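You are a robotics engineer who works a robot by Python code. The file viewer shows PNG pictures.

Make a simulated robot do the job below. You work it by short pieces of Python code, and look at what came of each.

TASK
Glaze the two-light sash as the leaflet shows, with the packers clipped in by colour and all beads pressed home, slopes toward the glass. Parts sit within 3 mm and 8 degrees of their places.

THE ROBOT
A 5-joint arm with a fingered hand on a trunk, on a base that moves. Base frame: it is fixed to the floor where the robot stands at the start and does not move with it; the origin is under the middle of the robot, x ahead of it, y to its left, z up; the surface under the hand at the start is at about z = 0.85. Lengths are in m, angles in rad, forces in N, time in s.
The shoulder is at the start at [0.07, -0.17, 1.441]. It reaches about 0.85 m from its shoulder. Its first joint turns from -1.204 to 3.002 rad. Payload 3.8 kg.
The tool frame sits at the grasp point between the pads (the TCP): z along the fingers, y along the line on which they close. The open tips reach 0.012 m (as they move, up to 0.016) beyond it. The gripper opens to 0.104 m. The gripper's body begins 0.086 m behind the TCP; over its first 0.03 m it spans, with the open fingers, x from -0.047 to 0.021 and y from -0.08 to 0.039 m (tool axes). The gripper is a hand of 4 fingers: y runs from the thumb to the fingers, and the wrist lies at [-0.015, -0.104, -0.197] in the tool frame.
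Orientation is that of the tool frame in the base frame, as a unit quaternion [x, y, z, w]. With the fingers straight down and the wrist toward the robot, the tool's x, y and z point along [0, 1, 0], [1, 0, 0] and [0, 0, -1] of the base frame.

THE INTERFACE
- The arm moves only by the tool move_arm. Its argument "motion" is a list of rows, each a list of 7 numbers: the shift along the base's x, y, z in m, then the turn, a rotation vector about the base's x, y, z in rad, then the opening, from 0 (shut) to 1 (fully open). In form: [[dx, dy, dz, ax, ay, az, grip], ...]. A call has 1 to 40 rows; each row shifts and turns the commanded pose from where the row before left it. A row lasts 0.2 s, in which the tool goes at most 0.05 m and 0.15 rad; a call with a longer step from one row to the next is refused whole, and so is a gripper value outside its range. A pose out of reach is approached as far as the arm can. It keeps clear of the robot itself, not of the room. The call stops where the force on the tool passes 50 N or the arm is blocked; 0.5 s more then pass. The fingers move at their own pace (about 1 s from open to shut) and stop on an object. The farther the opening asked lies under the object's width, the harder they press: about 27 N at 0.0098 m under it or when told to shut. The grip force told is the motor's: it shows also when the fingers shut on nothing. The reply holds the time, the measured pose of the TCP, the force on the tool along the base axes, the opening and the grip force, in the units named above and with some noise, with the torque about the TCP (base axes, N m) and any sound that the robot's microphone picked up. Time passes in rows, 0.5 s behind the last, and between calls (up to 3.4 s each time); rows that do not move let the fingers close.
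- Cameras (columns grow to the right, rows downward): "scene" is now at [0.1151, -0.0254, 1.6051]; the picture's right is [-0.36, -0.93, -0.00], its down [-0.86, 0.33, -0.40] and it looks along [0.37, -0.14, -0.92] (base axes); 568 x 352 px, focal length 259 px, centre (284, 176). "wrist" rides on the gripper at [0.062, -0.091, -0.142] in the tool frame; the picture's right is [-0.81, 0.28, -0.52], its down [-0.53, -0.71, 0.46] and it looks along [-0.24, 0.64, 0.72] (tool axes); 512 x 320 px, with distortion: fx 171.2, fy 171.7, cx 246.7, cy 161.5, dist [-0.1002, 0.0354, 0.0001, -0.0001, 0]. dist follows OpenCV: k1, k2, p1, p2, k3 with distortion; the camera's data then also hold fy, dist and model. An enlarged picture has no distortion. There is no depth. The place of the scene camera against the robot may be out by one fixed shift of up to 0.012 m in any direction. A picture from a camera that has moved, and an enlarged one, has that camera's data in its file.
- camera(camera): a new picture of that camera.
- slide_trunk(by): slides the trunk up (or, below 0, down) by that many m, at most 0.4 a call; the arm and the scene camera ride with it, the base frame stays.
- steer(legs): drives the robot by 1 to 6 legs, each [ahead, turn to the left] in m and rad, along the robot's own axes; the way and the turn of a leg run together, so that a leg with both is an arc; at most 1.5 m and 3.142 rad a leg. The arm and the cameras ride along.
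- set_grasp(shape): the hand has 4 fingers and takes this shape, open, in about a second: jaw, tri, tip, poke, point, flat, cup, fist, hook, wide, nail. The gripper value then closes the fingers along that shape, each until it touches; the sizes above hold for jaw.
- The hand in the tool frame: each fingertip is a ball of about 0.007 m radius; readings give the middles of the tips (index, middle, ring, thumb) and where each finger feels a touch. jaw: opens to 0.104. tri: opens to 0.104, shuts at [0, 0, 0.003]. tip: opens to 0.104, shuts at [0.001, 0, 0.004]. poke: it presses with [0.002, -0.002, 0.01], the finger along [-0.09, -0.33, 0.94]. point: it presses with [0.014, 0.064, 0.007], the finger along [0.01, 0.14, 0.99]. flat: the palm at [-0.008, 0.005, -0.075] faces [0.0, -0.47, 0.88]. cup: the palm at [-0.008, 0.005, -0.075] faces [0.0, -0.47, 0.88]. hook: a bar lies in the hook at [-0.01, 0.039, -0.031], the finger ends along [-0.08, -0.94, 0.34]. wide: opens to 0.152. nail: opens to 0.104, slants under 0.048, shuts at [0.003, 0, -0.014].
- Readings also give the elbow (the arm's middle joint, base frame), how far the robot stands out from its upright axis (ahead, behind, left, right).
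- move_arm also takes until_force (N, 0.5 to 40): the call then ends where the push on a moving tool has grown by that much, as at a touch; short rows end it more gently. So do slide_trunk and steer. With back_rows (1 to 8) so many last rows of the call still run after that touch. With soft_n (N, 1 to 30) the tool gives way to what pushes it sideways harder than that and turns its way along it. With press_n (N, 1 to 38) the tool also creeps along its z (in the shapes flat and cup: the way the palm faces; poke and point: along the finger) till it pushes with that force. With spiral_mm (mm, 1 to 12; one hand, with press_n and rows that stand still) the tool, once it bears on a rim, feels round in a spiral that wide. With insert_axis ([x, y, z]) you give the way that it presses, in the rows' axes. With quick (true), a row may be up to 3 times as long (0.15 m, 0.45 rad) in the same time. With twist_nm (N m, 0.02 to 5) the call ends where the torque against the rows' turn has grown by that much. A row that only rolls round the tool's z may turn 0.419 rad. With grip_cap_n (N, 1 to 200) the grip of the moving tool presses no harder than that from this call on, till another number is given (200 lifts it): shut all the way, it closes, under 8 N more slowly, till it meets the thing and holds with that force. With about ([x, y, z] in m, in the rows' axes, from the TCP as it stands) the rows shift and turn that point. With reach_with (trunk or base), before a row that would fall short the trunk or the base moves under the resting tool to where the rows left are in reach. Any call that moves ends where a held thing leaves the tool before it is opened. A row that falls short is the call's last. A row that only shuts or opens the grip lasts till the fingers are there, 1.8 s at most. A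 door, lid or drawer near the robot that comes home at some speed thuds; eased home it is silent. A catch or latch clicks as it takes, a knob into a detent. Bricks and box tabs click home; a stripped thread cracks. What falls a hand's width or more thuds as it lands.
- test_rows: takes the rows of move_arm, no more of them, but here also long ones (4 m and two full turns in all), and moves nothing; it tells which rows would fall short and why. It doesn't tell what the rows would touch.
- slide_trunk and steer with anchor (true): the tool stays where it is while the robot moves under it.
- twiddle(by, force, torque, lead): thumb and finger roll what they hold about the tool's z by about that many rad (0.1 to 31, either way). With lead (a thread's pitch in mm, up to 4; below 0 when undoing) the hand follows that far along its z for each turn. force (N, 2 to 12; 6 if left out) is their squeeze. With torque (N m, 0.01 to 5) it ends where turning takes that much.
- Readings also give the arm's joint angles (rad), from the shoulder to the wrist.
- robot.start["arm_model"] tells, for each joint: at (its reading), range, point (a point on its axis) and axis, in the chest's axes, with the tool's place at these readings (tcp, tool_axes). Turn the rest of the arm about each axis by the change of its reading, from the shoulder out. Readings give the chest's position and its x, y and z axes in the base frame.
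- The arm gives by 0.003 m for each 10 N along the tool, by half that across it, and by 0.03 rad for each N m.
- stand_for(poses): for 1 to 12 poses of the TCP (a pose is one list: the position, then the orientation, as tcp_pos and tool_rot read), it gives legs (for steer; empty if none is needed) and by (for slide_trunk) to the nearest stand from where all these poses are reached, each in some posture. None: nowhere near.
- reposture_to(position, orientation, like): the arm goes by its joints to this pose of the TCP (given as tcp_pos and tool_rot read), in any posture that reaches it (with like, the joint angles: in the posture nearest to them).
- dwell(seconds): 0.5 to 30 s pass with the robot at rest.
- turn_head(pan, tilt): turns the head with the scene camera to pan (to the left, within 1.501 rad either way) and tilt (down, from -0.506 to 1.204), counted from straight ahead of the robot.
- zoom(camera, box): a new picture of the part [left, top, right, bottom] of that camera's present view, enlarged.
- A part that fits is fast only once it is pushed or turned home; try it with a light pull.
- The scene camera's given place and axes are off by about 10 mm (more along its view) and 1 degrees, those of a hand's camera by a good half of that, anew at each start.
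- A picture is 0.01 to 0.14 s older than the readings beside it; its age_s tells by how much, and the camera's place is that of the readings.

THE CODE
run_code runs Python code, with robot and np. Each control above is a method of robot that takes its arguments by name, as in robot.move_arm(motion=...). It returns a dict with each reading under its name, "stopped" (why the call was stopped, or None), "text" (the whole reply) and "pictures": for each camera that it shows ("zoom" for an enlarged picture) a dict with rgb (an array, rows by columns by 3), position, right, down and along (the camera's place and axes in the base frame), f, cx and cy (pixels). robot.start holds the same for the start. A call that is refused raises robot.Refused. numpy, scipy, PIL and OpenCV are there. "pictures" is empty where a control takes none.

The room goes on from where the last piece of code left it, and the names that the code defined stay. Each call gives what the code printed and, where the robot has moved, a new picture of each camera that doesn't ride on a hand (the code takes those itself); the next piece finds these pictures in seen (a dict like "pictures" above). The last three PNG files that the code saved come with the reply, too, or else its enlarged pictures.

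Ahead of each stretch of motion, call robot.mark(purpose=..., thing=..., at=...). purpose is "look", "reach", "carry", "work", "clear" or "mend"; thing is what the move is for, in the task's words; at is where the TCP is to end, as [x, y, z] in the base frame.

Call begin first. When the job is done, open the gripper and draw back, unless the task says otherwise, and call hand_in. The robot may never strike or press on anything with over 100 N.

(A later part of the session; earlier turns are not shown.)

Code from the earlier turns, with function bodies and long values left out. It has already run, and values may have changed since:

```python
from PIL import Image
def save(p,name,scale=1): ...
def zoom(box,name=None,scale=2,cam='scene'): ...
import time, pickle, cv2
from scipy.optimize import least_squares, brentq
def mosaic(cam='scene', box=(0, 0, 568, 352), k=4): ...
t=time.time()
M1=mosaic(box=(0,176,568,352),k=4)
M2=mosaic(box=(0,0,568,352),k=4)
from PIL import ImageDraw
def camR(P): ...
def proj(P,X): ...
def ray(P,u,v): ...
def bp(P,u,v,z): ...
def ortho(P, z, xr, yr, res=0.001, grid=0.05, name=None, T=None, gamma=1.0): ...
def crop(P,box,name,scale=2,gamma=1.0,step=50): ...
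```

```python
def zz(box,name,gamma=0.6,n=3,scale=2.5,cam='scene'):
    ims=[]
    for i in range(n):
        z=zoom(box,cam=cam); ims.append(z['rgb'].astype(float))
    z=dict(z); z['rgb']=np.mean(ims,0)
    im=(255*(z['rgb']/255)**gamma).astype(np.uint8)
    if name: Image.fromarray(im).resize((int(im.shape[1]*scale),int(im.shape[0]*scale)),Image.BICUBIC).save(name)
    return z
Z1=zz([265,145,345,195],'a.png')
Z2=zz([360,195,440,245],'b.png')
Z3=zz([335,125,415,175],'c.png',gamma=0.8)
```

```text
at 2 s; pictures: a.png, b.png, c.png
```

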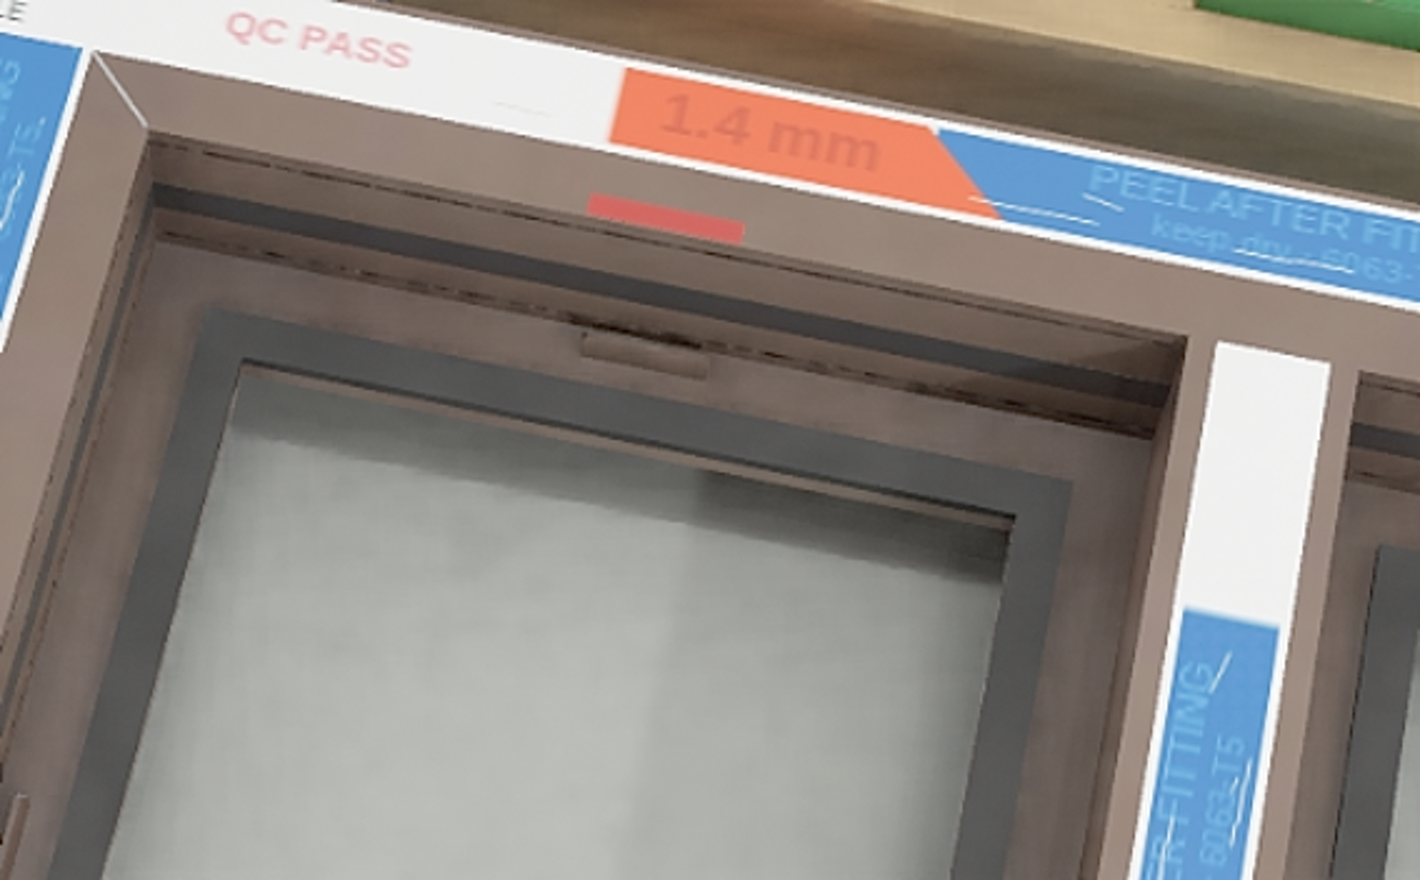

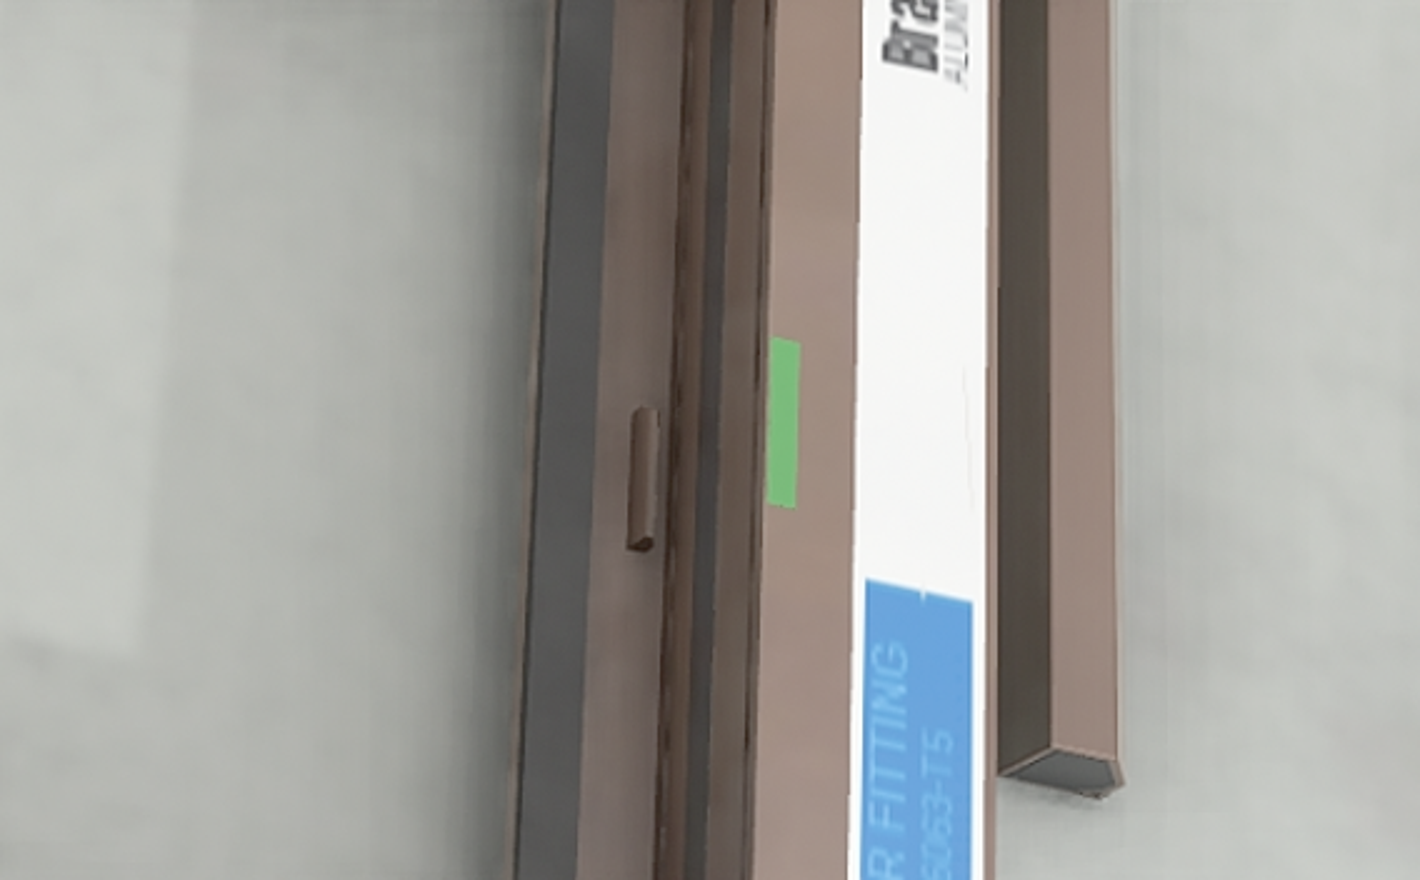

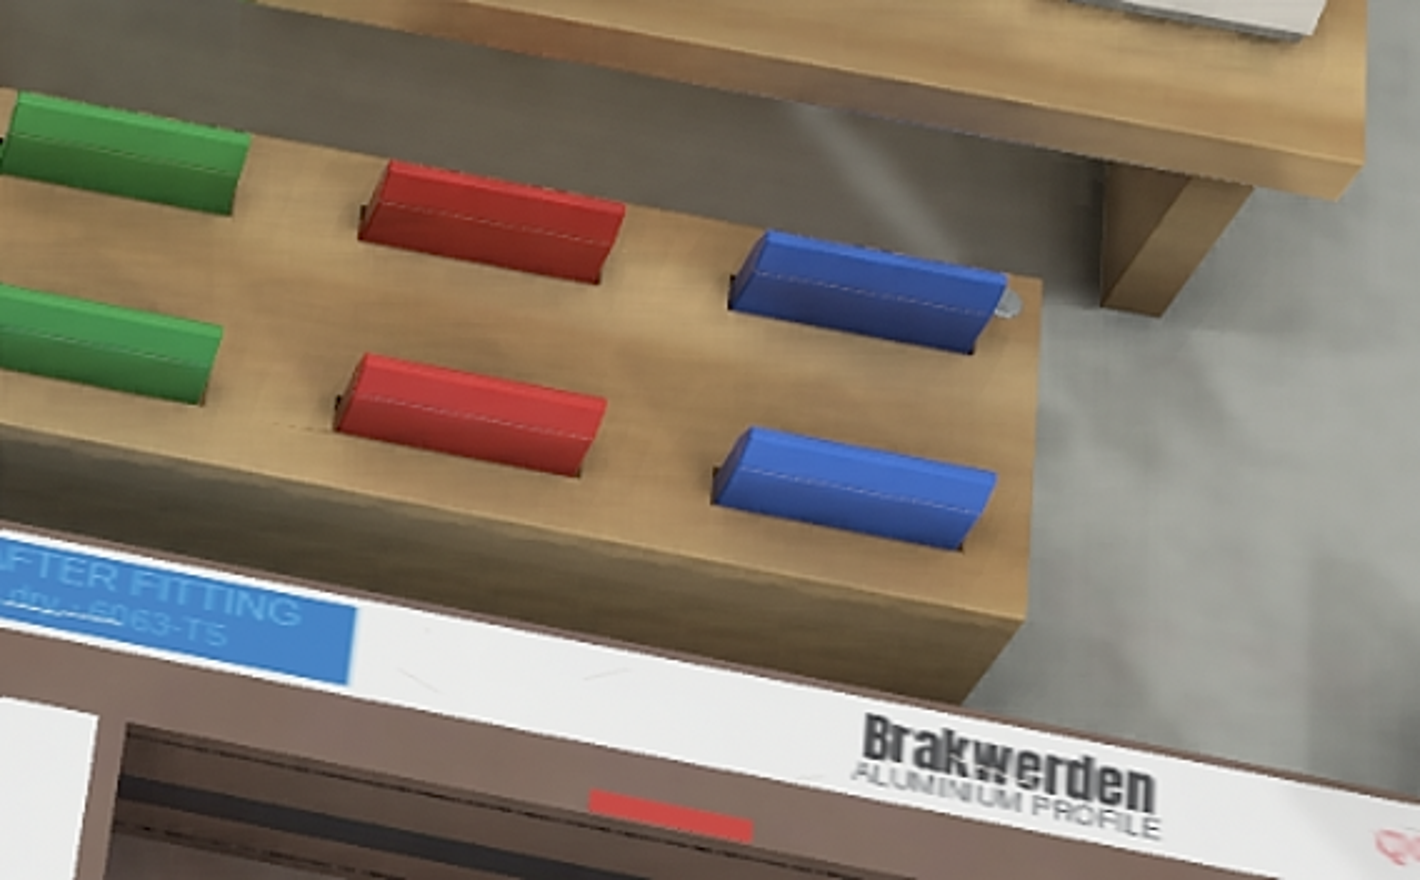

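```python
zz([395,25,450,59],'a.png',gamma=1,n=2,scale=2.2)
zz([325,18,380,52],'b.png',gamma=1,n=2,scale=2.2)
AM=robot.start['arm_model']
AT=np.array(AM['at']); PT=np.array(AM['point']); AX=np.array(AM['axis']); RG=np.array(AM['range'])
TCP0=np.array(AM['tcp']); R0=np.array(AM['tool_axes']).T
ACT=[0,1,3,5,6]
def rod(a,t):
    a=a/np.linalg.norm(a); K=np.array([[0,-a[2],a[1]],[a[2],0,-a[0]],[-a[1],a[0],0]])
    return np.eye(3)+np.sin(t)*K+(1-np.cos(t))*K@K
def fk(q5,pts=False):
    R=np.eye(3); t=np.zeros(3); out=[]
    for k,j in enumerate(ACT):
        out.append(R@PT[j]+t)
        Rj=rod(AX[j],q5[k]-AT[j]); tj=PT[j]-Rj@PT[j]
        t=R@tj+t; R=R@Rj
    if pts: return R@TCP0+t,R@R0,out
    return R@TCP0+t,R@R0
for q in ([0,0,0.0,0,0],[0,0,1.57,0,0],[0.5,0,1.0,0,0]):
    p,R,o=fk(q,True); print(q,p,'\n',R,'\n',np.array(o))
```

```text
[0, 0, 0.0, 0, 0] [ 0.0347 -0.1543 -0.8433] 
 [[ 0.      0.7987 -0.6018]
 [ 1.     -0.0002 -0.0002]
 [-0.0002 -0.6018 -0.7987]] 
 [[ 0.07   -0.1     0.0001]
 [ 0.07   -0.1691  0.0001]
 [ 0.0996 -0.1692 -0.3395]
 [ 0.07   -0.1693 -0.623 ]
 [ 0.07   -0.1694 -0.678 ]]
[0, 0, 1.57, 0, 0] [ 0.6034 -0.1542 -0.4049] 
 [[-0.0001  0.6024  0.7982]
 [ 1.      0.0003 -0.0001]
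 [-0.0003  0.7982 -0.6024]] 
 [[ 0.07   -0.1     0.0001]
 [ 0.07   -0.1691  0.0001]
 [ 0.0996 -0.1692 -0.3395]
 [ 0.3831 -0.1692 -0.3693]
 [ 0.4381 -0.1693 -0.3694]]
[0.5, 0, 1.0, 0, 0] [ 0.7568 -0.1542 -0.3842] 
 [[-0.0001  0.6567  0.7541]
 [ 1.      0.0003 -0.0001]
 [-0.0003  0.7541 -0.6567]] 
 [[ 0.07   -0.1     0.0001]
 [ 0.07   -0.1691  0.0001]
 [ 0.2588 -0.1691 -0.2837]
 [ 0.5395 -0.1692 -0.3333]
 [ 0.5944 -0.1692 -0.3372]]
at 2 s; pictures: a.png, b.png
```

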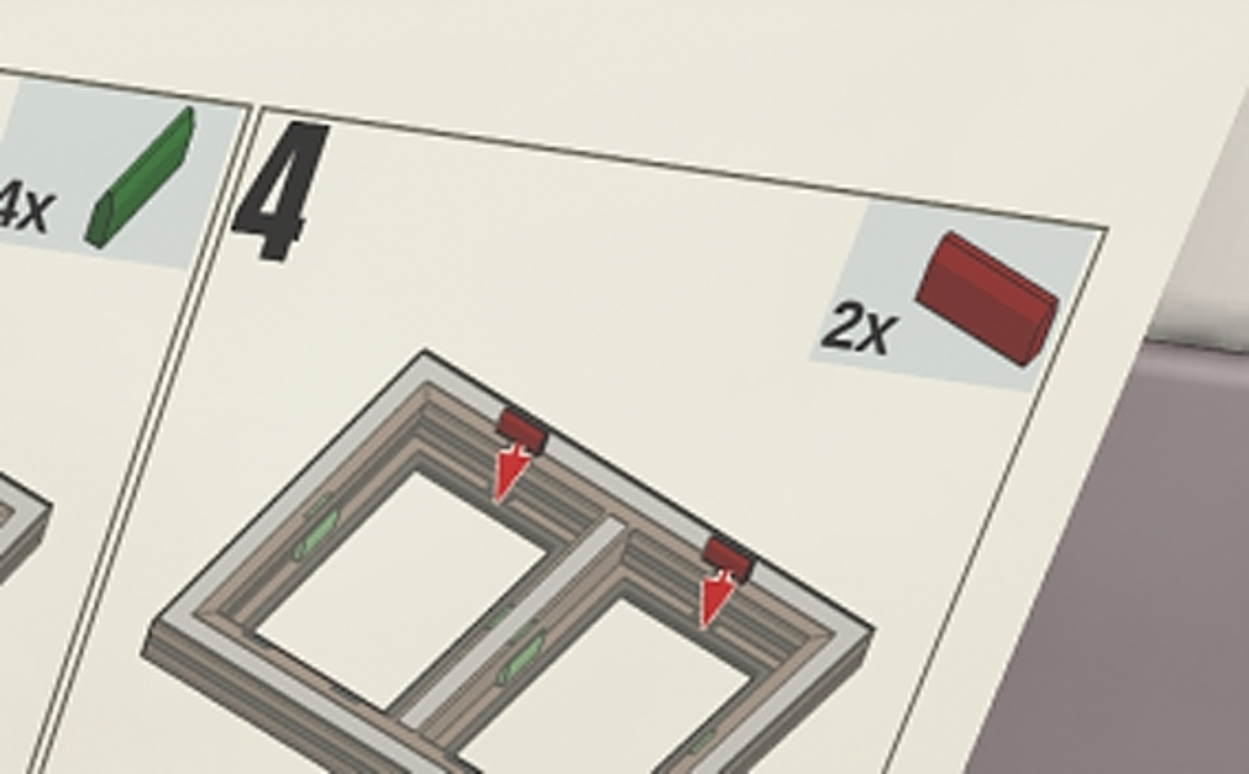

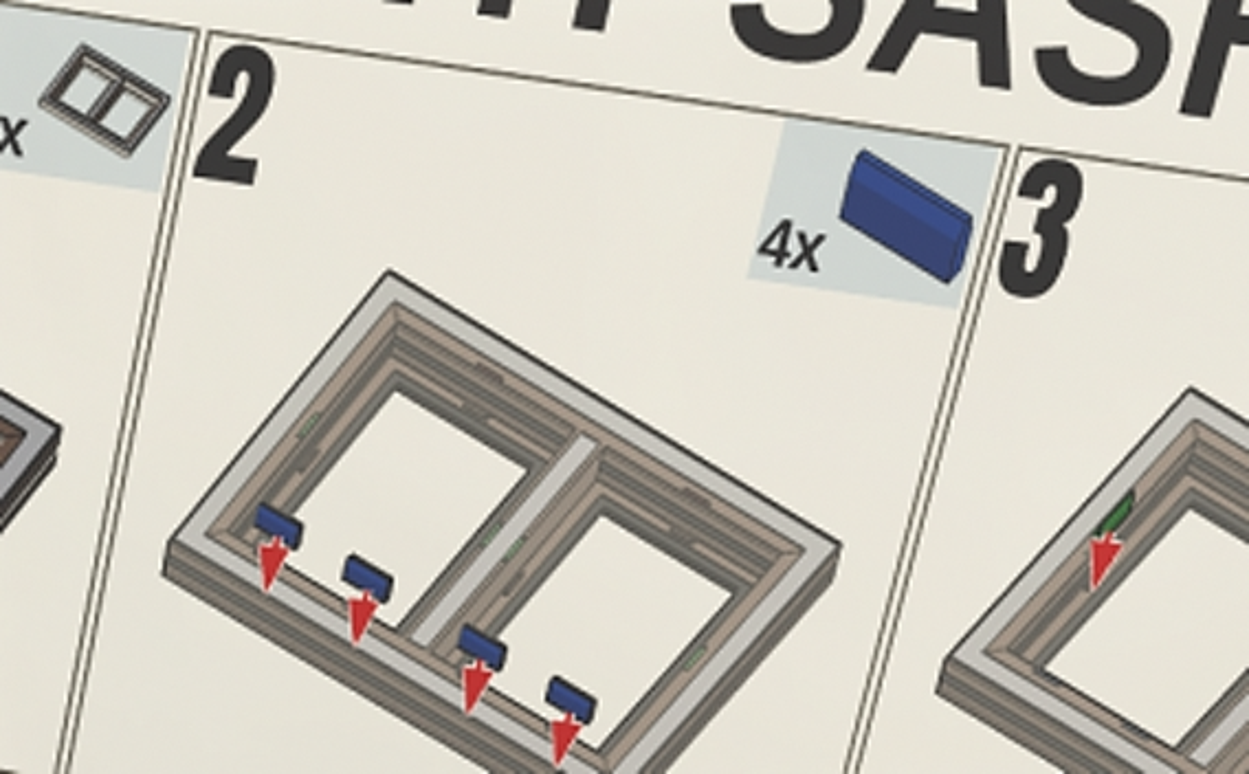

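```python
robot.mark(purpose='look',thing='beads and the red knob',at=[0.3486,-0.4871,0.981])
r=robot.turn_head(pan=-0.9,tilt=0.8)
M3=mosaic(box=(0,88,568,352),k=4)
save(M3,'a.png',0.8)
print({k:v for k,v in M3.items() if k!='rgb'})
```

```text
{'position': array([ 0.1119, -0.0785,  1.6359]), 'right': array([-0.7836, -0.6213, -0.0002]), 'down': array([-0.4456,  0.5623, -0.6966]), 'along': array([ 0.4329, -0.5458, -0.7175]), 'f': 1034.2, 'cx': 1136.0, 'cy': 352.0, 'age_s': 0.027}
at 4 s; pictures: scene, a.png
```

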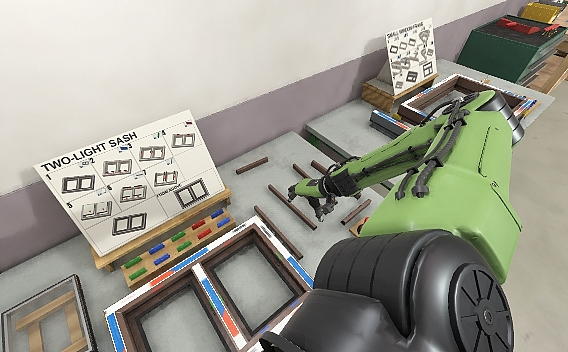

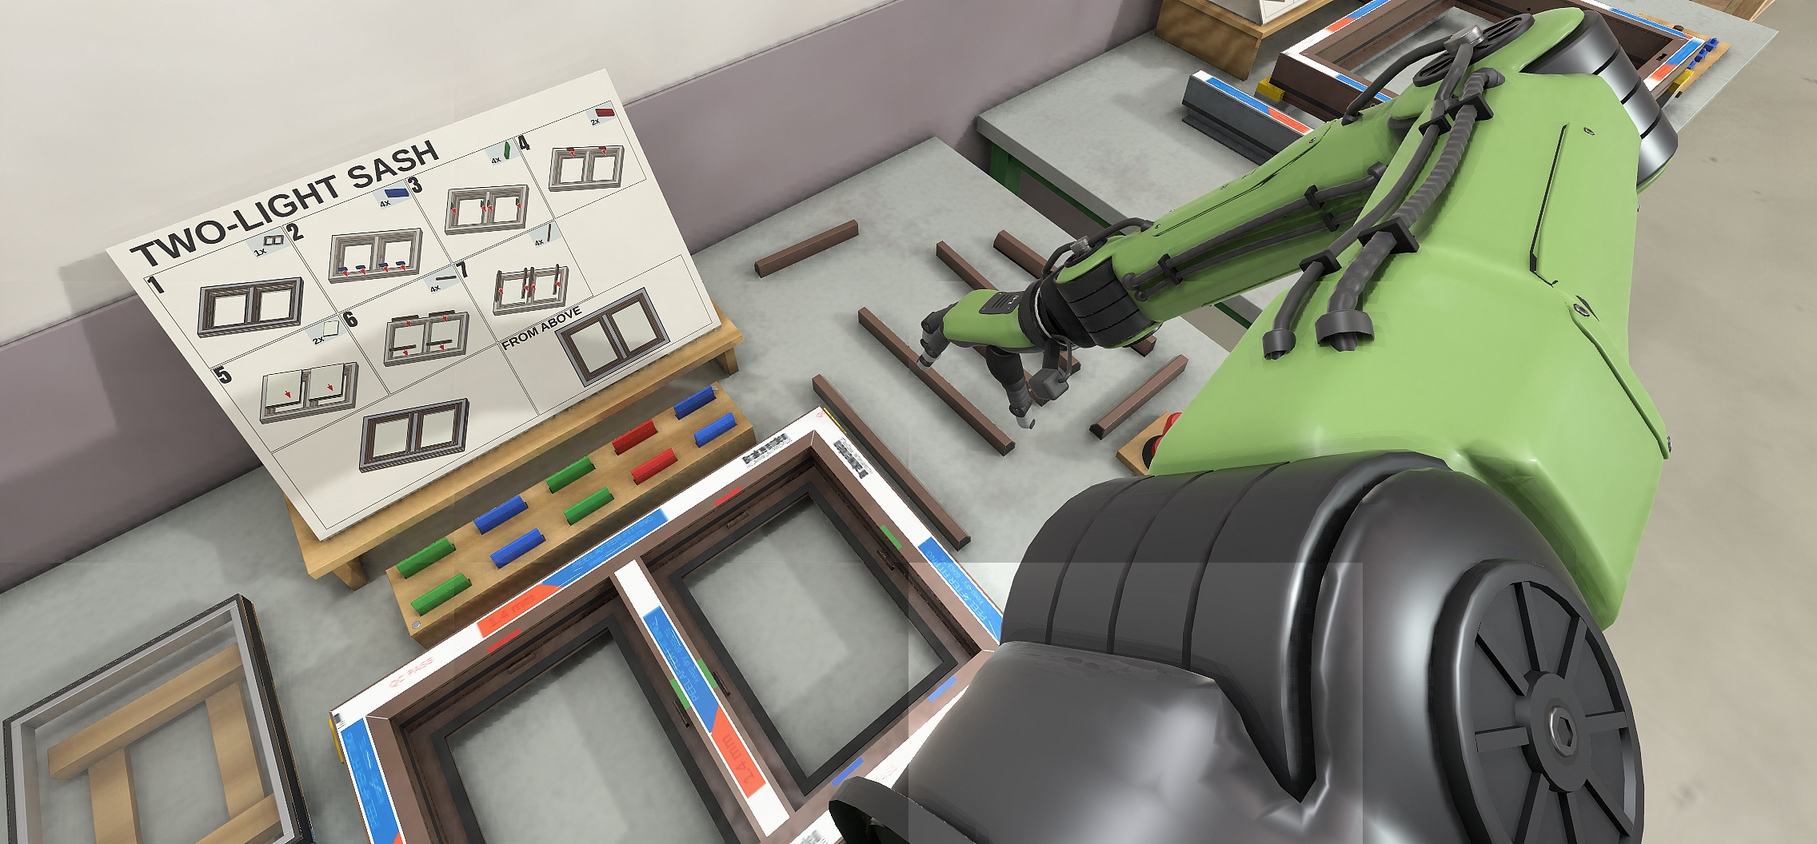

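```python
crop(M1,(1780,440,2140,704),'a.png',4,gamma=0.8,step=20)
W0=mosaic(cam='wrist',box=(0,0,512,320),k=4)
print({k:v for k,v in W0.items() if k!='rgb'})
crop(W0,(0,0,2048,1280),'b.png',0.9,gamma=0.8,step=100)
w=robot.camera(camera='wrist')['pictures']['wrist']; print({k:v for k,v in w.items() if k!='rgb'})
```

```text
{'position': array([ 0.2587, -0.4234,  1.1217]), 'right': array([ 0.2743, -0.81  ,  0.5182]), 'down': array([-0.7138, -0.5326, -0.4547]), 'along': array([ 0.6444, -0.2452, -0.7244]), 'f': 613.9, 'cx': 938.3, 'cy': 620.9, 'age_s': 0.04}
{'position': array([ 0.2587, -0.4234,  1.1217]), 'right': array([ 0.2743, -0.81  ,  0.5182]), 'down': array([-0.7138, -0.5326, -0.4547]), 'along': array([ 0.6444, -0.2452, -0.7244]), 'f': 171.2, 'cx': 246.7, 'cy': 161.5, 'fy': 171.7, 'dist': array([-0.1002,  0.0354,  0.0001, -0.0001,  0.    ]), 'model': 'radial', 'age_s': 0.04}
at 4 s; pictures: a.png, b.png
```

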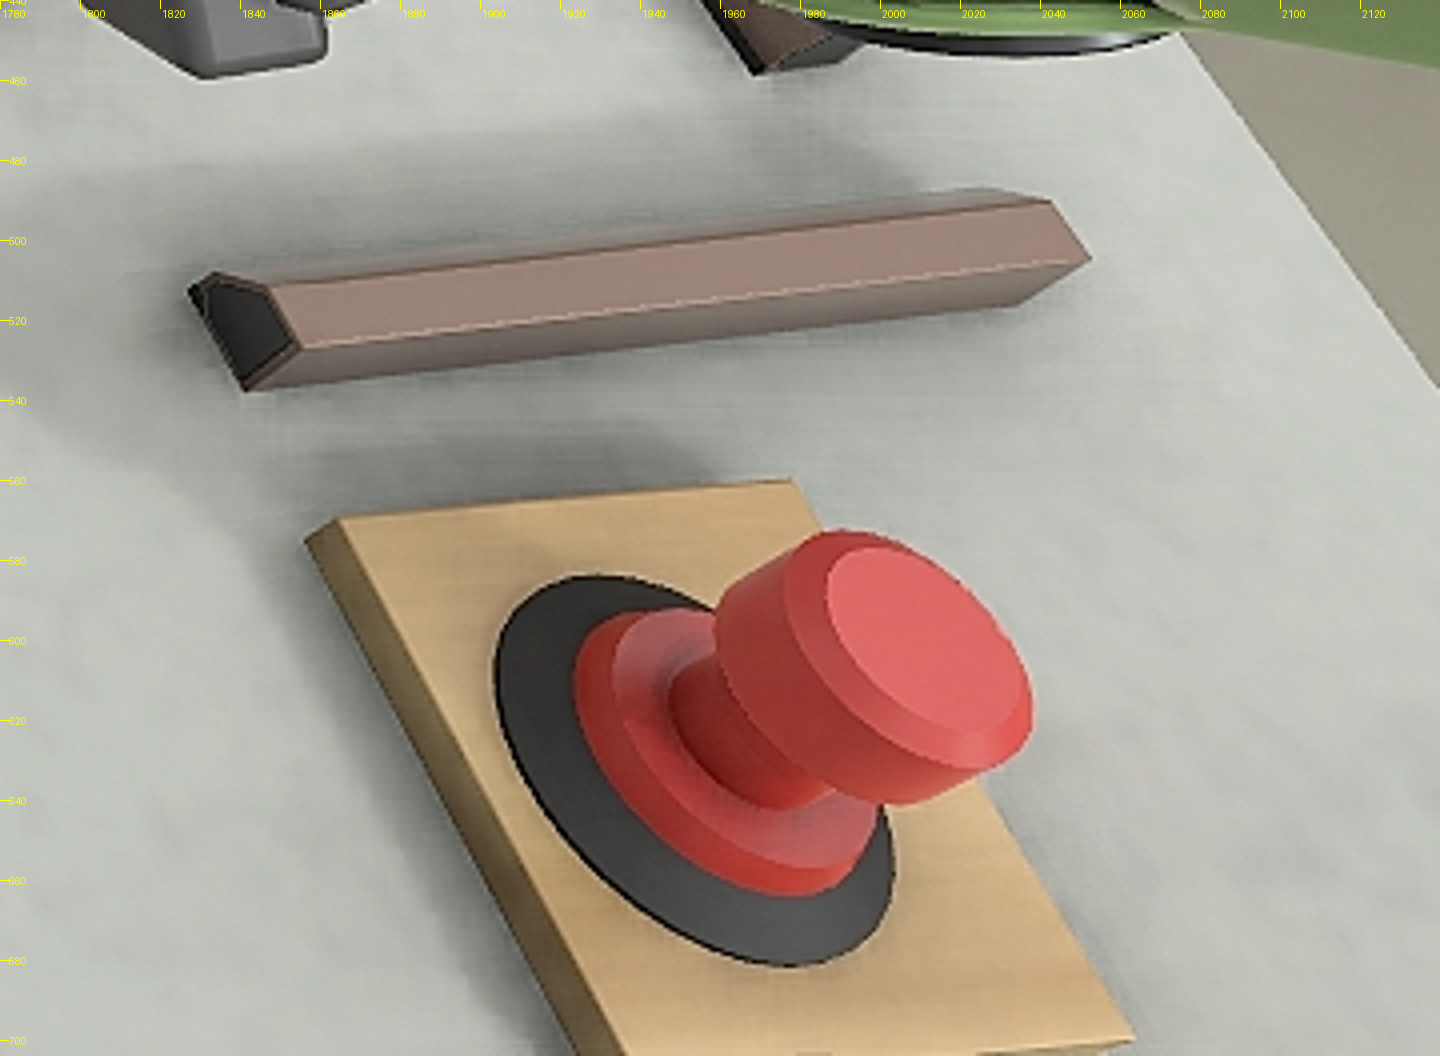

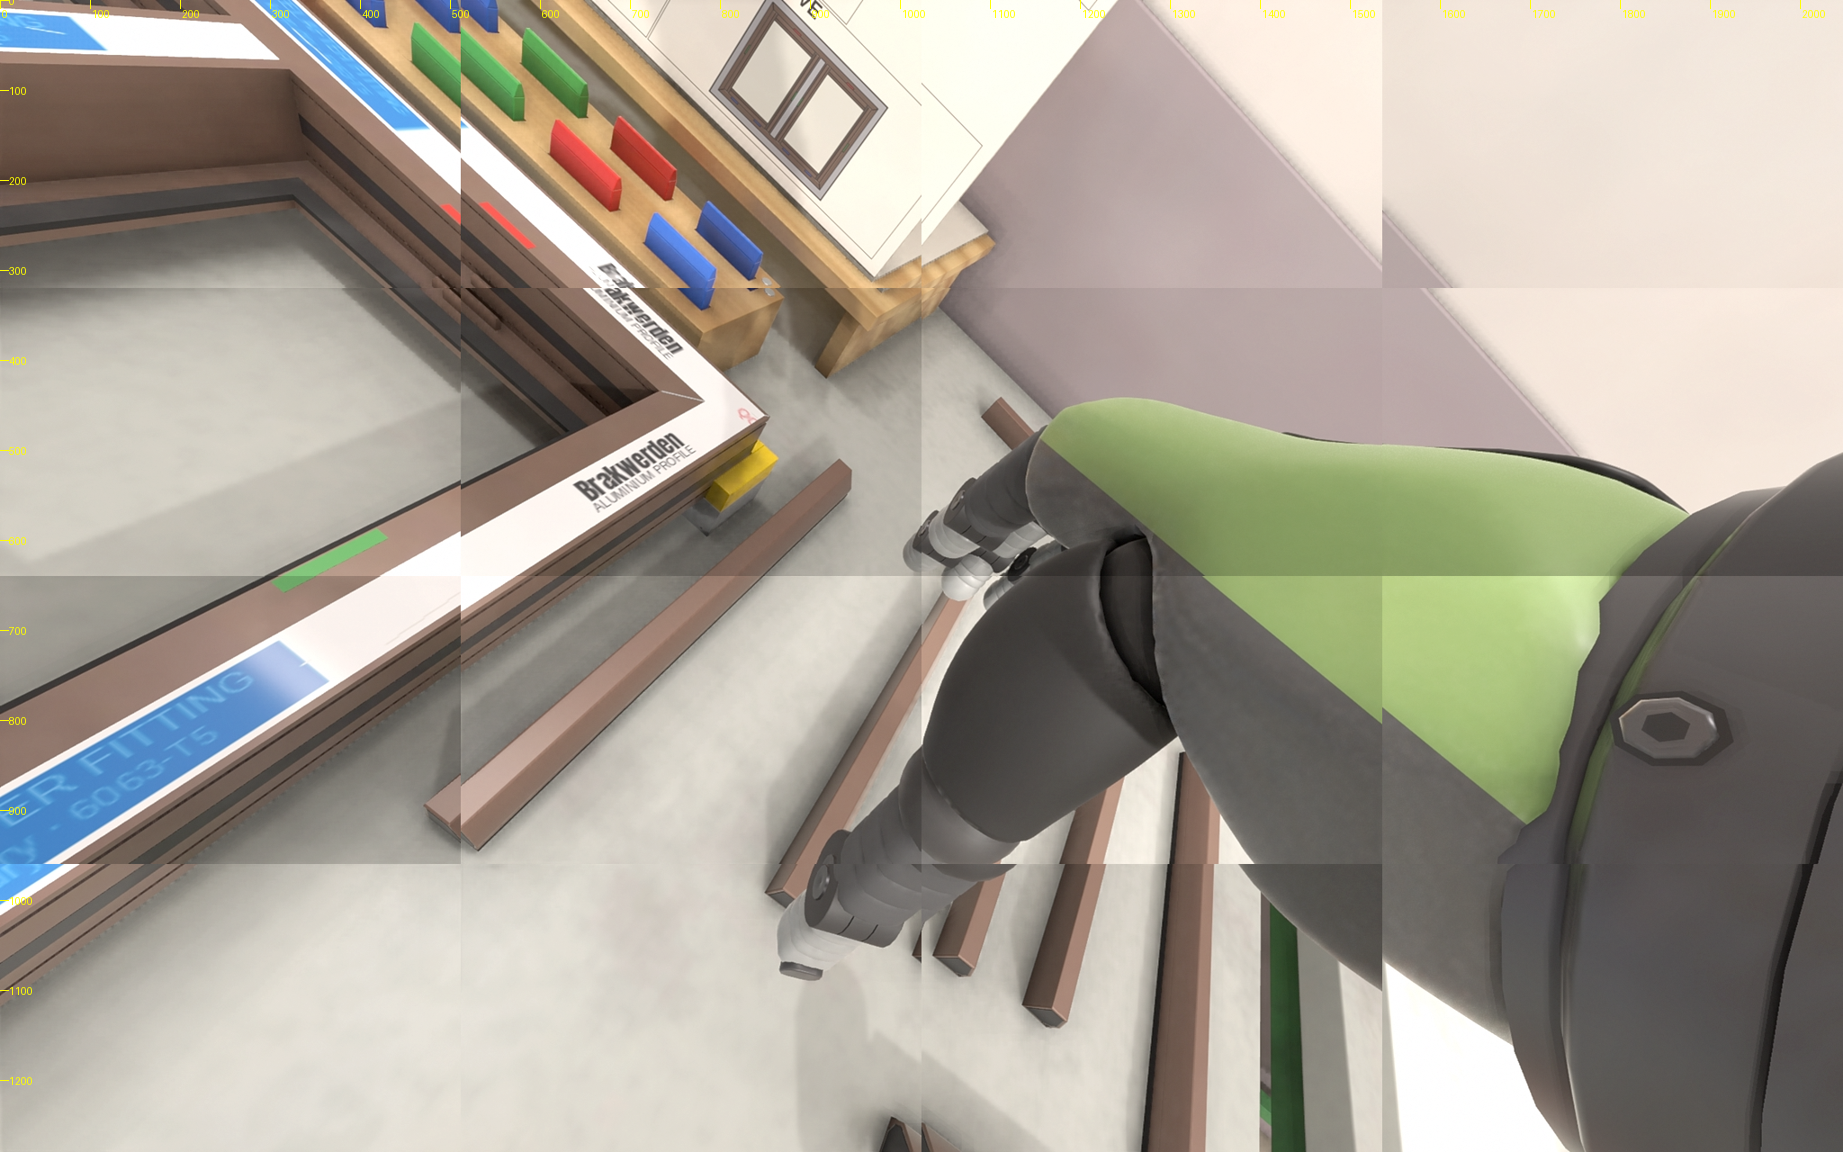

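```python
def Rdown(psi,tilt_y=0.0,tilt_x=0.0):
    # tool y (thumb->fingers) points along heading psi; then tilts about tool y and tool x
    y=np.array([np.cos(psi),np.sin(psi),0]); z=np.array([0,0,-1.]); x=np.cross(y,z)
    return np.array([x,y,z]).T@rod(np.array([0,1.,0]),tilt_y)@rod(np.array([1.,0,0]),tilt_x)
LO=RG[ACT,0]; HI=RG[ACT,1]
# closed form: wrist point in tool frame, hand axis in tool frame
WT=R0.T@(PT[5]-TCP0); AH=R0.T@AX[6]; AH/=np.linalg.norm(AH)
SH=np.array([0.07,-0.1691,0.0001]); print(WT,AH)
def ik_all(p,R,hs=np.arange(0.9,1.4881,0.004)):
    """p,R in robot floor frame. returns list of (h,q5)"""
    W=p+R@WT; a=R@AH; sols=[]
    L1=np.hypot(0.0296,0.3396); b1=np.arctan2(0.0296,0.3396); L2=np.hypot(0.0296,0.2835); b2=np.arctan2(0.0296,0.2835)
    def f(h,sg):
        d=W-SH-np.array([0,0,h]); r=np.linalg.norm(d)
        c=(r*r-L1*L1-L2*L2)/(2*L1*L2)
        if abs(c)>1: return None
        e=np.arccos(c); q4=e+b1+b2
        n=np.cross(a,d); 
        if np.linalg.norm(n)<1e-9: return None
        n=sg*n/np.linalg.norm(n)      # elbow axis
        al=np.arctan2(L2*np.sin(e),L1+L2*np.cos(e))
        up=rod(n,-(al+b1))@(d/r)   # upper arm direction
        u=np.cross(n,up)           # joint-2 axis
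        return u[1],n,up,u,q4
    for sg in (1,-1):
        prev=None
        for h in hs:
            o=f(h,sg)
            if o is not None and prev is not None and prev[1][0]*o[0]<=0 and prev[1][1]@o[1]>0.5:
                try: hh=brentq(lambda t:f(t,sg)[0],prev[0],h)
                except Exception: prev=(h,o); continue
                _,n,up,u,q4=f(hh,sg)
                q1=np.arctan2(u[2],u[0])*1.0
                best=None
                for s2 in (1,):
                    # at q=0: up=(0,0,-1), n=(0,-1,0), u=n x up=(1,0,0); joint2 axis=-u
                    R1=rod(np.array([0,-1.,0]),q1); upl=R1.T@up
                    q2=np.arctan2(-upl[1],-upl[2])
                    fa=rod(n,q4)@up
                    q6=np.arctan2(np.cross(fa,a)@n,fa@a)
                    _,Rz=fk([q1,q2,q4,q6,0]); x0=Rz[:,0]
                    q7=np.arctan2(np.cross(x0,R[:,0])@a,x0@R[:,0])
                    q=np.array([q1,q2,q4,q6,q7])
                    if np.all(q>=LO) and np.all(q<=HI): sols.append((hh,q))
            prev=(h,o) if o is not None else None
    return sols
s=ik_all(np.array([0.3486,-0.4871,0.981]),Rdown(0.0)); print(s)
for h,q in s: p,R=fk(q); print(p+[0,0,h],np.round(R-Rdown(0),3))
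s=ik_all(np.array([0.45,-0.1,0.93]),Rdown(1.35)); print(s)
for h,q in s: p,R=fk(q); print(p+[0,0,h],np.round(R-Rdown(1.35),3))
```

```text
[-0.015  -0.1044 -0.1972] [-0.0001  0.6018  0.7986]
[(1.440718197168875, array([-0.925 ,  1.514 ,  1.6962, -0.1255,  1.5142]))]
[ 0.3487 -0.4872  0.9811] [[ 0. -0.  0.]
 [ 0. -0. -0.]
 [-0.  0. -0.]]
[]
at 4 s; pictures: none, as the robot has not moved
```

```python
import matplotlib; matplotlib.use('Agg'); import matplotlib.pyplot as plt
def Hsolve(P,R):
    """vectorised: P (N,3) -> list of arrays of h (closed form by scan)"""
    pass
t=time.time()
xs=np.arange(0.1,0.81,0.035); ys=np.arange(-0.8,0.45,0.035)
psis=np.radians([-60,-30,-13,0,13,30,45,60,77,90,120,150])
fig,axs=plt.subplots(3,4,figsize=(20,11))
hs=np.arange(0.9,1.4881,0.0196)
for ax,psi in zip(axs.ravel(),psis):
    Hm=np.full((len(xs),len(ys)),np.nan)
    for i,x in enumerate(xs):
        for j,y in enumerate(ys):
            s=ik_all(np.array([x,y,0.92]),Rdown(psi),hs)
            if s: Hm[i,j]=max(a for a,b in s)
    im=ax.imshow(Hm,origin='lower',extent=[ys[0],ys[-1],xs[0],xs[-1]],vmin=0.9,vmax=1.49,cmap='turbo'); ax.invert_xaxis(); ax.set_title('psi %.0f'%np.degrees(psi)); ax.grid()
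fig.colorbar(im); plt.tight_layout(); plt.savefig('a.png',dpi=85); print(time.time()-t)
```

```text
Traceback (most recent call last):
  File "code14", line 2, in <module>
    import matplotlib; matplotlib.use('Agg'); import matplotlib.pyplot as plt
    ^^^^^^^^^^^^^^^^^
ModuleNotFoundError: No module named 'matplotlib'
at 4 s; pictures: none, as the robot has not moved
```

```python
L1=np.hypot(0.0296,0.3396); B1=np.arctan2(0.0296,0.3396); L2=np.hypot(0.0296,0.2835); B2=np.arctan2(0.0296,0.2835)
def rotv(n,t,v):
    t=t[...,None]; return v*np.cos(t)+np.cross(n,v)*np.sin(t)+n*(np.sum(n*v,-1,keepdims=True))*(1-np.cos(t))
def armsol(d,a,x,sg):
    """d: wrist-shoulder (...,3), a hand axis, x tool x. returns residual u_y, q(...,5), ok"""
    r=np.linalg.norm(d,axis=-1); c=(r*r-L1*L1-L2*L2)/(2*L1*L2); ok=np.abs(c)<=1
    e=np.arccos(np.clip(c,-1,1)); q4=e+B1+B2
    a=np.broadcast_to(a,d.shape); x=np.broadcast_to(x,d.shape)
    n=np.cross(a,d); n=sg*n/(np.linalg.norm(n,axis=-1,keepdims=True)+1e-12)
    al=np.arctan2(L2*np.sin(e),L1+L2*np.cos(e))
    up=rotv(n,-(al+B1),d/r[...,None]); u=np.cross(n,up)
    q1=np.arctan2(u[...,2],u[...,0])
    upz=-np.sin(q1)*up[...,0]+np.cos(q1)*up[...,2]
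    q2=np.arctan2(-up[...,1],-upz)
    fa=rotv(n,q4,up); q6=np.arctan2(np.sum(np.cross(fa,a)*n,-1),np.sum(fa*a,-1))
    x0=-n; q7=np.arctan2(np.sum(np.cross(x0,x)*a,-1),np.sum(x0*x,-1))
    q=np.stack([q1,q2,q4,q6,q7],-1)
    return u[...,1],q,ok,n
HMAX=1.4882
def ikv(P,R,hs=np.arange(0.85,HMAX+0.0001,0.004),marg=0.0):
    """P (N,3) in the robot's floor frame, R (3,3) or (N,3,3). list per point of (h,q)"""
    P=np.atleast_2d(P); R=np.broadcast_to(R,(len(P),3,3))
    W=P+R@WT; a=R@AH; x=R[:,:,0]
    d=W[:,None,:]-SH-np.array([0,0,1.])*hs[None,:,None]
    out=[[] for _ in P]
    for sg in (1,-1):
        f,q,ok,n=armsol(d,a[:,None,:],x[:,None,:],sg)
        m=(f[:,:-1]*f[:,1:]<=0)&ok[:,:-1]&ok[:,1:]&(np.sum(n[:,:-1]*n[:,1:],-1)>0.5)
        for i,k in zip(*np.nonzero(m)):
            w=f[i,k]/(f[i,k]-f[i,k+1]+1e-15); dq=(q[i,k+1]-q[i,k]+np.pi)%(2*np.pi)-np.pi
            qq=q[i,k]+w*dq
            if np.all(qq>=LO+marg) and np.all(qq<=HI-marg): out[i].append((hs[k]+w*(hs[k+1]-hs[k]),qq))
    return out
print(ikv(np.array([0.3486,-0.4871,0.981]),Rdown(0.0)))
def tmap(R,z=0.92,xs=np.arange(0.8,0.09,-0.05),ys=np.arange(0.4,-0.81,-0.05)):
    X,Y=np.meshgrid(xs,ys,indexing='ij'); s=ikv(np.stack([X.ravel(),Y.ravel(),np.full(X.size,z)],1),R)
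    print('      '+' '.join('%4.0f'%(100*y) for y in ys))
    for i,x in enumerate(xs):
        row=[('%4.0f'%(100*max(h for h,q in s[i*len(ys)+j])) if s[i*len(ys)+j] else '   .') for j in range(len(ys))]
        if any(c!='   .' for c in row): print('%5.2f '%x+' '.join(row))
for ps in (-45,-13,0,13,30,45,60,77,90,120):
    print('psi',ps); tmap(Rdown(np.radians(ps)))
```

```text
.    .    .    .    .    .    .    .  139  143  145  147  147  146  145  142  138  132  120    .
 0.15    .    .    .    .    .    .    .    .    .    .    .    .    .  143  147  148    .    .  148  147  144  140  134  103    .
 0.10    .    .    .    .    .    .    .    .    .    .    .    .    .    .    .    .    .    .    .  148  145  141  134  106    .
psi 30
        40   35   30   25   20   15   10    5    0   -5  -10  -15  -20  -25  -30  -35  -40  -45  -50  -55  -60  -65  -70  -75  -80
 0.70    .    .    .    .    .    .  134    .    .    .    .    .    .    .    .    .    .    .    .    .    .    .    .    .    .
 0.65    .    .    .    .    .    .    .  135    .    .    .    .    .    .    .    .    .    .    .    .    .    .    .    .    .
 0.60    .    .    .    .    .    .    .  144  120    .    .    .    .    .    .    .    .    .    .    .    .    .    .    .    .
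 0.55    .    .    .    .    .    .    .  148  132    .    .    .    .    .  109  113  114  113  109    .    .    .    .    .    .
 0.50    .    .    .    .    .    .    .    .  137    .    .    .    .  113  118  121  122  122  120  116    .    .    .    .    .
 0.45    .    .    .    .    .    .    .    .  140    .    .    .  112  119  124  126  128  128  127  124  118    .    .    .    .
 0.40    .    .    .    .    .    .    .    .    .  126    .    .  118  124  128  131  132  132  132  129  125  118    .    .    .
 0.35    .    .    .    .    .    .    .    .    .    .    .    .    .  127  132  134  136  136  136  134  130  124    .    .    .
 0.30    .    .    .    .    .    .    .    .    .    .    .    .    .  131  135  138  139  140  139  137  134  129  119    .    .
 0.25    .    .    .    .    .    .    .    .    .    .    .    .    .  134  138  141  142  142  142  140  137  132  124    .    .
 0.20    .    .    .    .    .    .    .    .    .    .    .    .    .  137  141  143  144  145  144  142  139  135  127    .    .
 0.15    .    .    .    .    .    .    .    .    .    .    .    .    .    .    .    .  146  146  145  144  141  136  128    .    .
 0.10    .    .    .    .    .    .    .    .    .    .    .    .    .    .    .    .    .    .  147  145  142  137  129    .    .
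psi 45
        40   35   30   25   20   15   10    5    0   -5  -10  -15  -20  -25  -30  -35  -40  -45  -50  -55  -60  -65  -70  -75  -80
 0.55    .    .    .    .    .    .    .    .    .    .    .    .    .    .    .  101  105    .    .    .    .    .    .    .    .
 0.50    .    .    .    .    .    .    .    .    .    .    .    .    .  105  114  118  119  118  115  104    .    .    .    .    .
 0.45    .    .    .    .    .    .    .    .    .    .    .    .  106  118  122  125  126  126  124  120  109    .    .    .    .
 0.40    .    .    .    .    .    .    .    .    .    .    .    .  117  124  128  130  131  131  130  127  121    .    .    .    .
 0.35    .    .    .    .    .    .    .    .    .    .    .    .  122  128  132  134  135  135  134  131  127  118    .    .    .
 0.30    .    .    .    .    .    .    .    .    .    .    .    .    .  132  135  137  138  138  137  135  131  125    .    .    .
 0.25    .    .    .    .    .    .    .    .    .    .    .    .    .  134  138  140  141  141  140  138  134  128    .    .    .
 0.20    .    .    .    .    .    .    .    .    .    .    .    .    .    .    .    .    .    .  142  140  136  131  120    .    .
 0.15    .    .    .    .    .    .    .    .    .    .    .    .    .    .    .    .    .    .    .    .    .  133  122    .    .
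 0.10    .    .    .    .    .    .    .    .    .    .    .    .    .    .    .    .    .    .    .    .    .    .  122    .    .
psi 60
        40   35   30   25   20   15   10    5    0   -5  -10  -15  -20  -25  -30  -35  -40  -45  -50  -55  -60  -65  -70  -75  -80
 0.50    .    .    .    .    .    .    .    .    .    .    .    .    .    .  107  113  114  113  104    .    .    .    .    .    .
 0.45    .    .    .    .    .    .    .    .    .    .    .    .    .  115  120  123  124  123  120  114    .    .    .    .    .
 0.40    .    .    .    .    .    .    .    .    .    .    .    .  116  123  127  129  130  129  127  123  115    .    .    .    .
 0.35    .    .    .    .    .    .    .    .    .    .    .  109  123  128  131  133  134  134  132  129  123    .    .    .    .
 0.30    .    .    .    .    .    .    .    .    .    .    .    .  127  132  135  137  137  137  136  133  128  119    .    .    .
 0.25    .    .    .    .    .    .    .    .    .    .    .    .  130  134  137    .    .    .    .    .    .  125    .    .    .
 0.20    .    .    .    .    .    .    .    .    .    .    .   87    .    .    .    .    .    .    .    .    .    .    .    .    .
 0.15    .    .    .    .    .    .    .    .    .    .    .   87    .    .    .    .    .    .    .    .    .    .    .    .    .
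psi 77
        40   35   30   25   20   15   10    5    0   -5  -10  -15  -20  -25  -30  -35  -40  -45  -50  -55  -60  -65  -70  -75  -80
 0.45    .    .    .    .    .    .    .    .    .    .    .    .    .    .  117  120  121  120  116    .    .    .    .    .    .
 0.40    .    .    .    .    .    .    .    .    .    .    .    .  109  121  125  128  128  127  125  120    .    .    .    .    .
 0.35    .    .    .    .    .    .    .    .    .    .    .    .  121  127  131  132  133  132  130  127  120    .    .    .    .
 0.30    .    .    .    .    .    .    .    .    .    .    .   97  127  131  134  136    .    .    .    .    .    .    .    .    .
 0.25    .    .    .    .    .    .    .    .    .    .    .   92  130  134    .    .    .    .    .    .    .    .    .    .    .
 0.20    .    .    .    .    .    .    .    .    .    .    .   90    .    .    .    .    .    .    .    .    .    .    .    .    .
psi 90
        40   35   30   25   20   15   10    5    0   -5  -10  -15  -20  -25  -30  -35  -40  -45  -50  -55  -60  -65  -70  -75  -80
 0.45    .    .    .    .    .    .    .    .    .    .    .    .    .    .  114  118  119  118  113    .    .    .    .    .    .
 0.40    .    .    .    .    .    .    .    .    .    .    .    .    .  119  124  127  127  127  124  118    .    .    .    .    .
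 0.35    .    .    .    .    .    .    .    .    .    .    .    .  119  127  130  132  133    .    .    .    .    .    .    .    .
 0.30    .    .    .    .    .    .    .    .    .    .    .  113  126  131  134    .    .    .    .    .    .    .    .    .    .
 0.25    .    .    .    .    .    .    .    .    .    .    .   95  130    .    .    .    .    .    .    .    .    .    .    .    .
 0.20    .    .    .    .    .    .    .    .    .    .    .   92    .    .    .    .    .    .    .    .    .    .    .    .    .
 0.10    .    .    .    .    .    .    .    .    .    .    .    .   86    .    .    .    .    .    .    .    .    .    .    .    .
psi 120
        40   35   30   25   20   15   10    5    0   -5  -10  -15  -20  -25  -30  -35  -40  -45  -50  -55  -60  -65  -70  -75  -80
 0.45    .    .    .    .    .    .    .    .    .    .    .    .    .    .  111  120  122    .    .    .    .    .    .    .    .
 0.40    .    .    .    .    .    .    .    .    .    .    .    .    .  116  125    .    .    .    .    .    .    .    .    .    .
 0.35    .    .    .    .    .    .    .    .    .    .    .    .    .  126    .    .    .    .    .    .    .    .    .    .    .
 0.30    .    .    .    .    .    .    .    .    .    .    .    .  124  131    .    .    .    .    .    .    .    .    .    .    .
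 0.25    .    .    .    .    .    .    .    .    .    .    .    .  129    .    .    .    .    .    .    .    .    .    .    .    .
 0.20    .    .    .    .    .    .    .    .    .    .    .    .   89    .    .    .    .    .    .    .    .    .    .    .    .
 0.15    .    .    .    .    .    .    .    .    .    .    .    .   89    .    .    .    .    .    .    .    .    .    .    .    .
 0.10    .    .    .    .    .    .    .    .    .    .    .    .   91    .    .    .    .    .    .    .    .    .    .    .    .
at 4 s; pictures: none, as the robot has not moved
```

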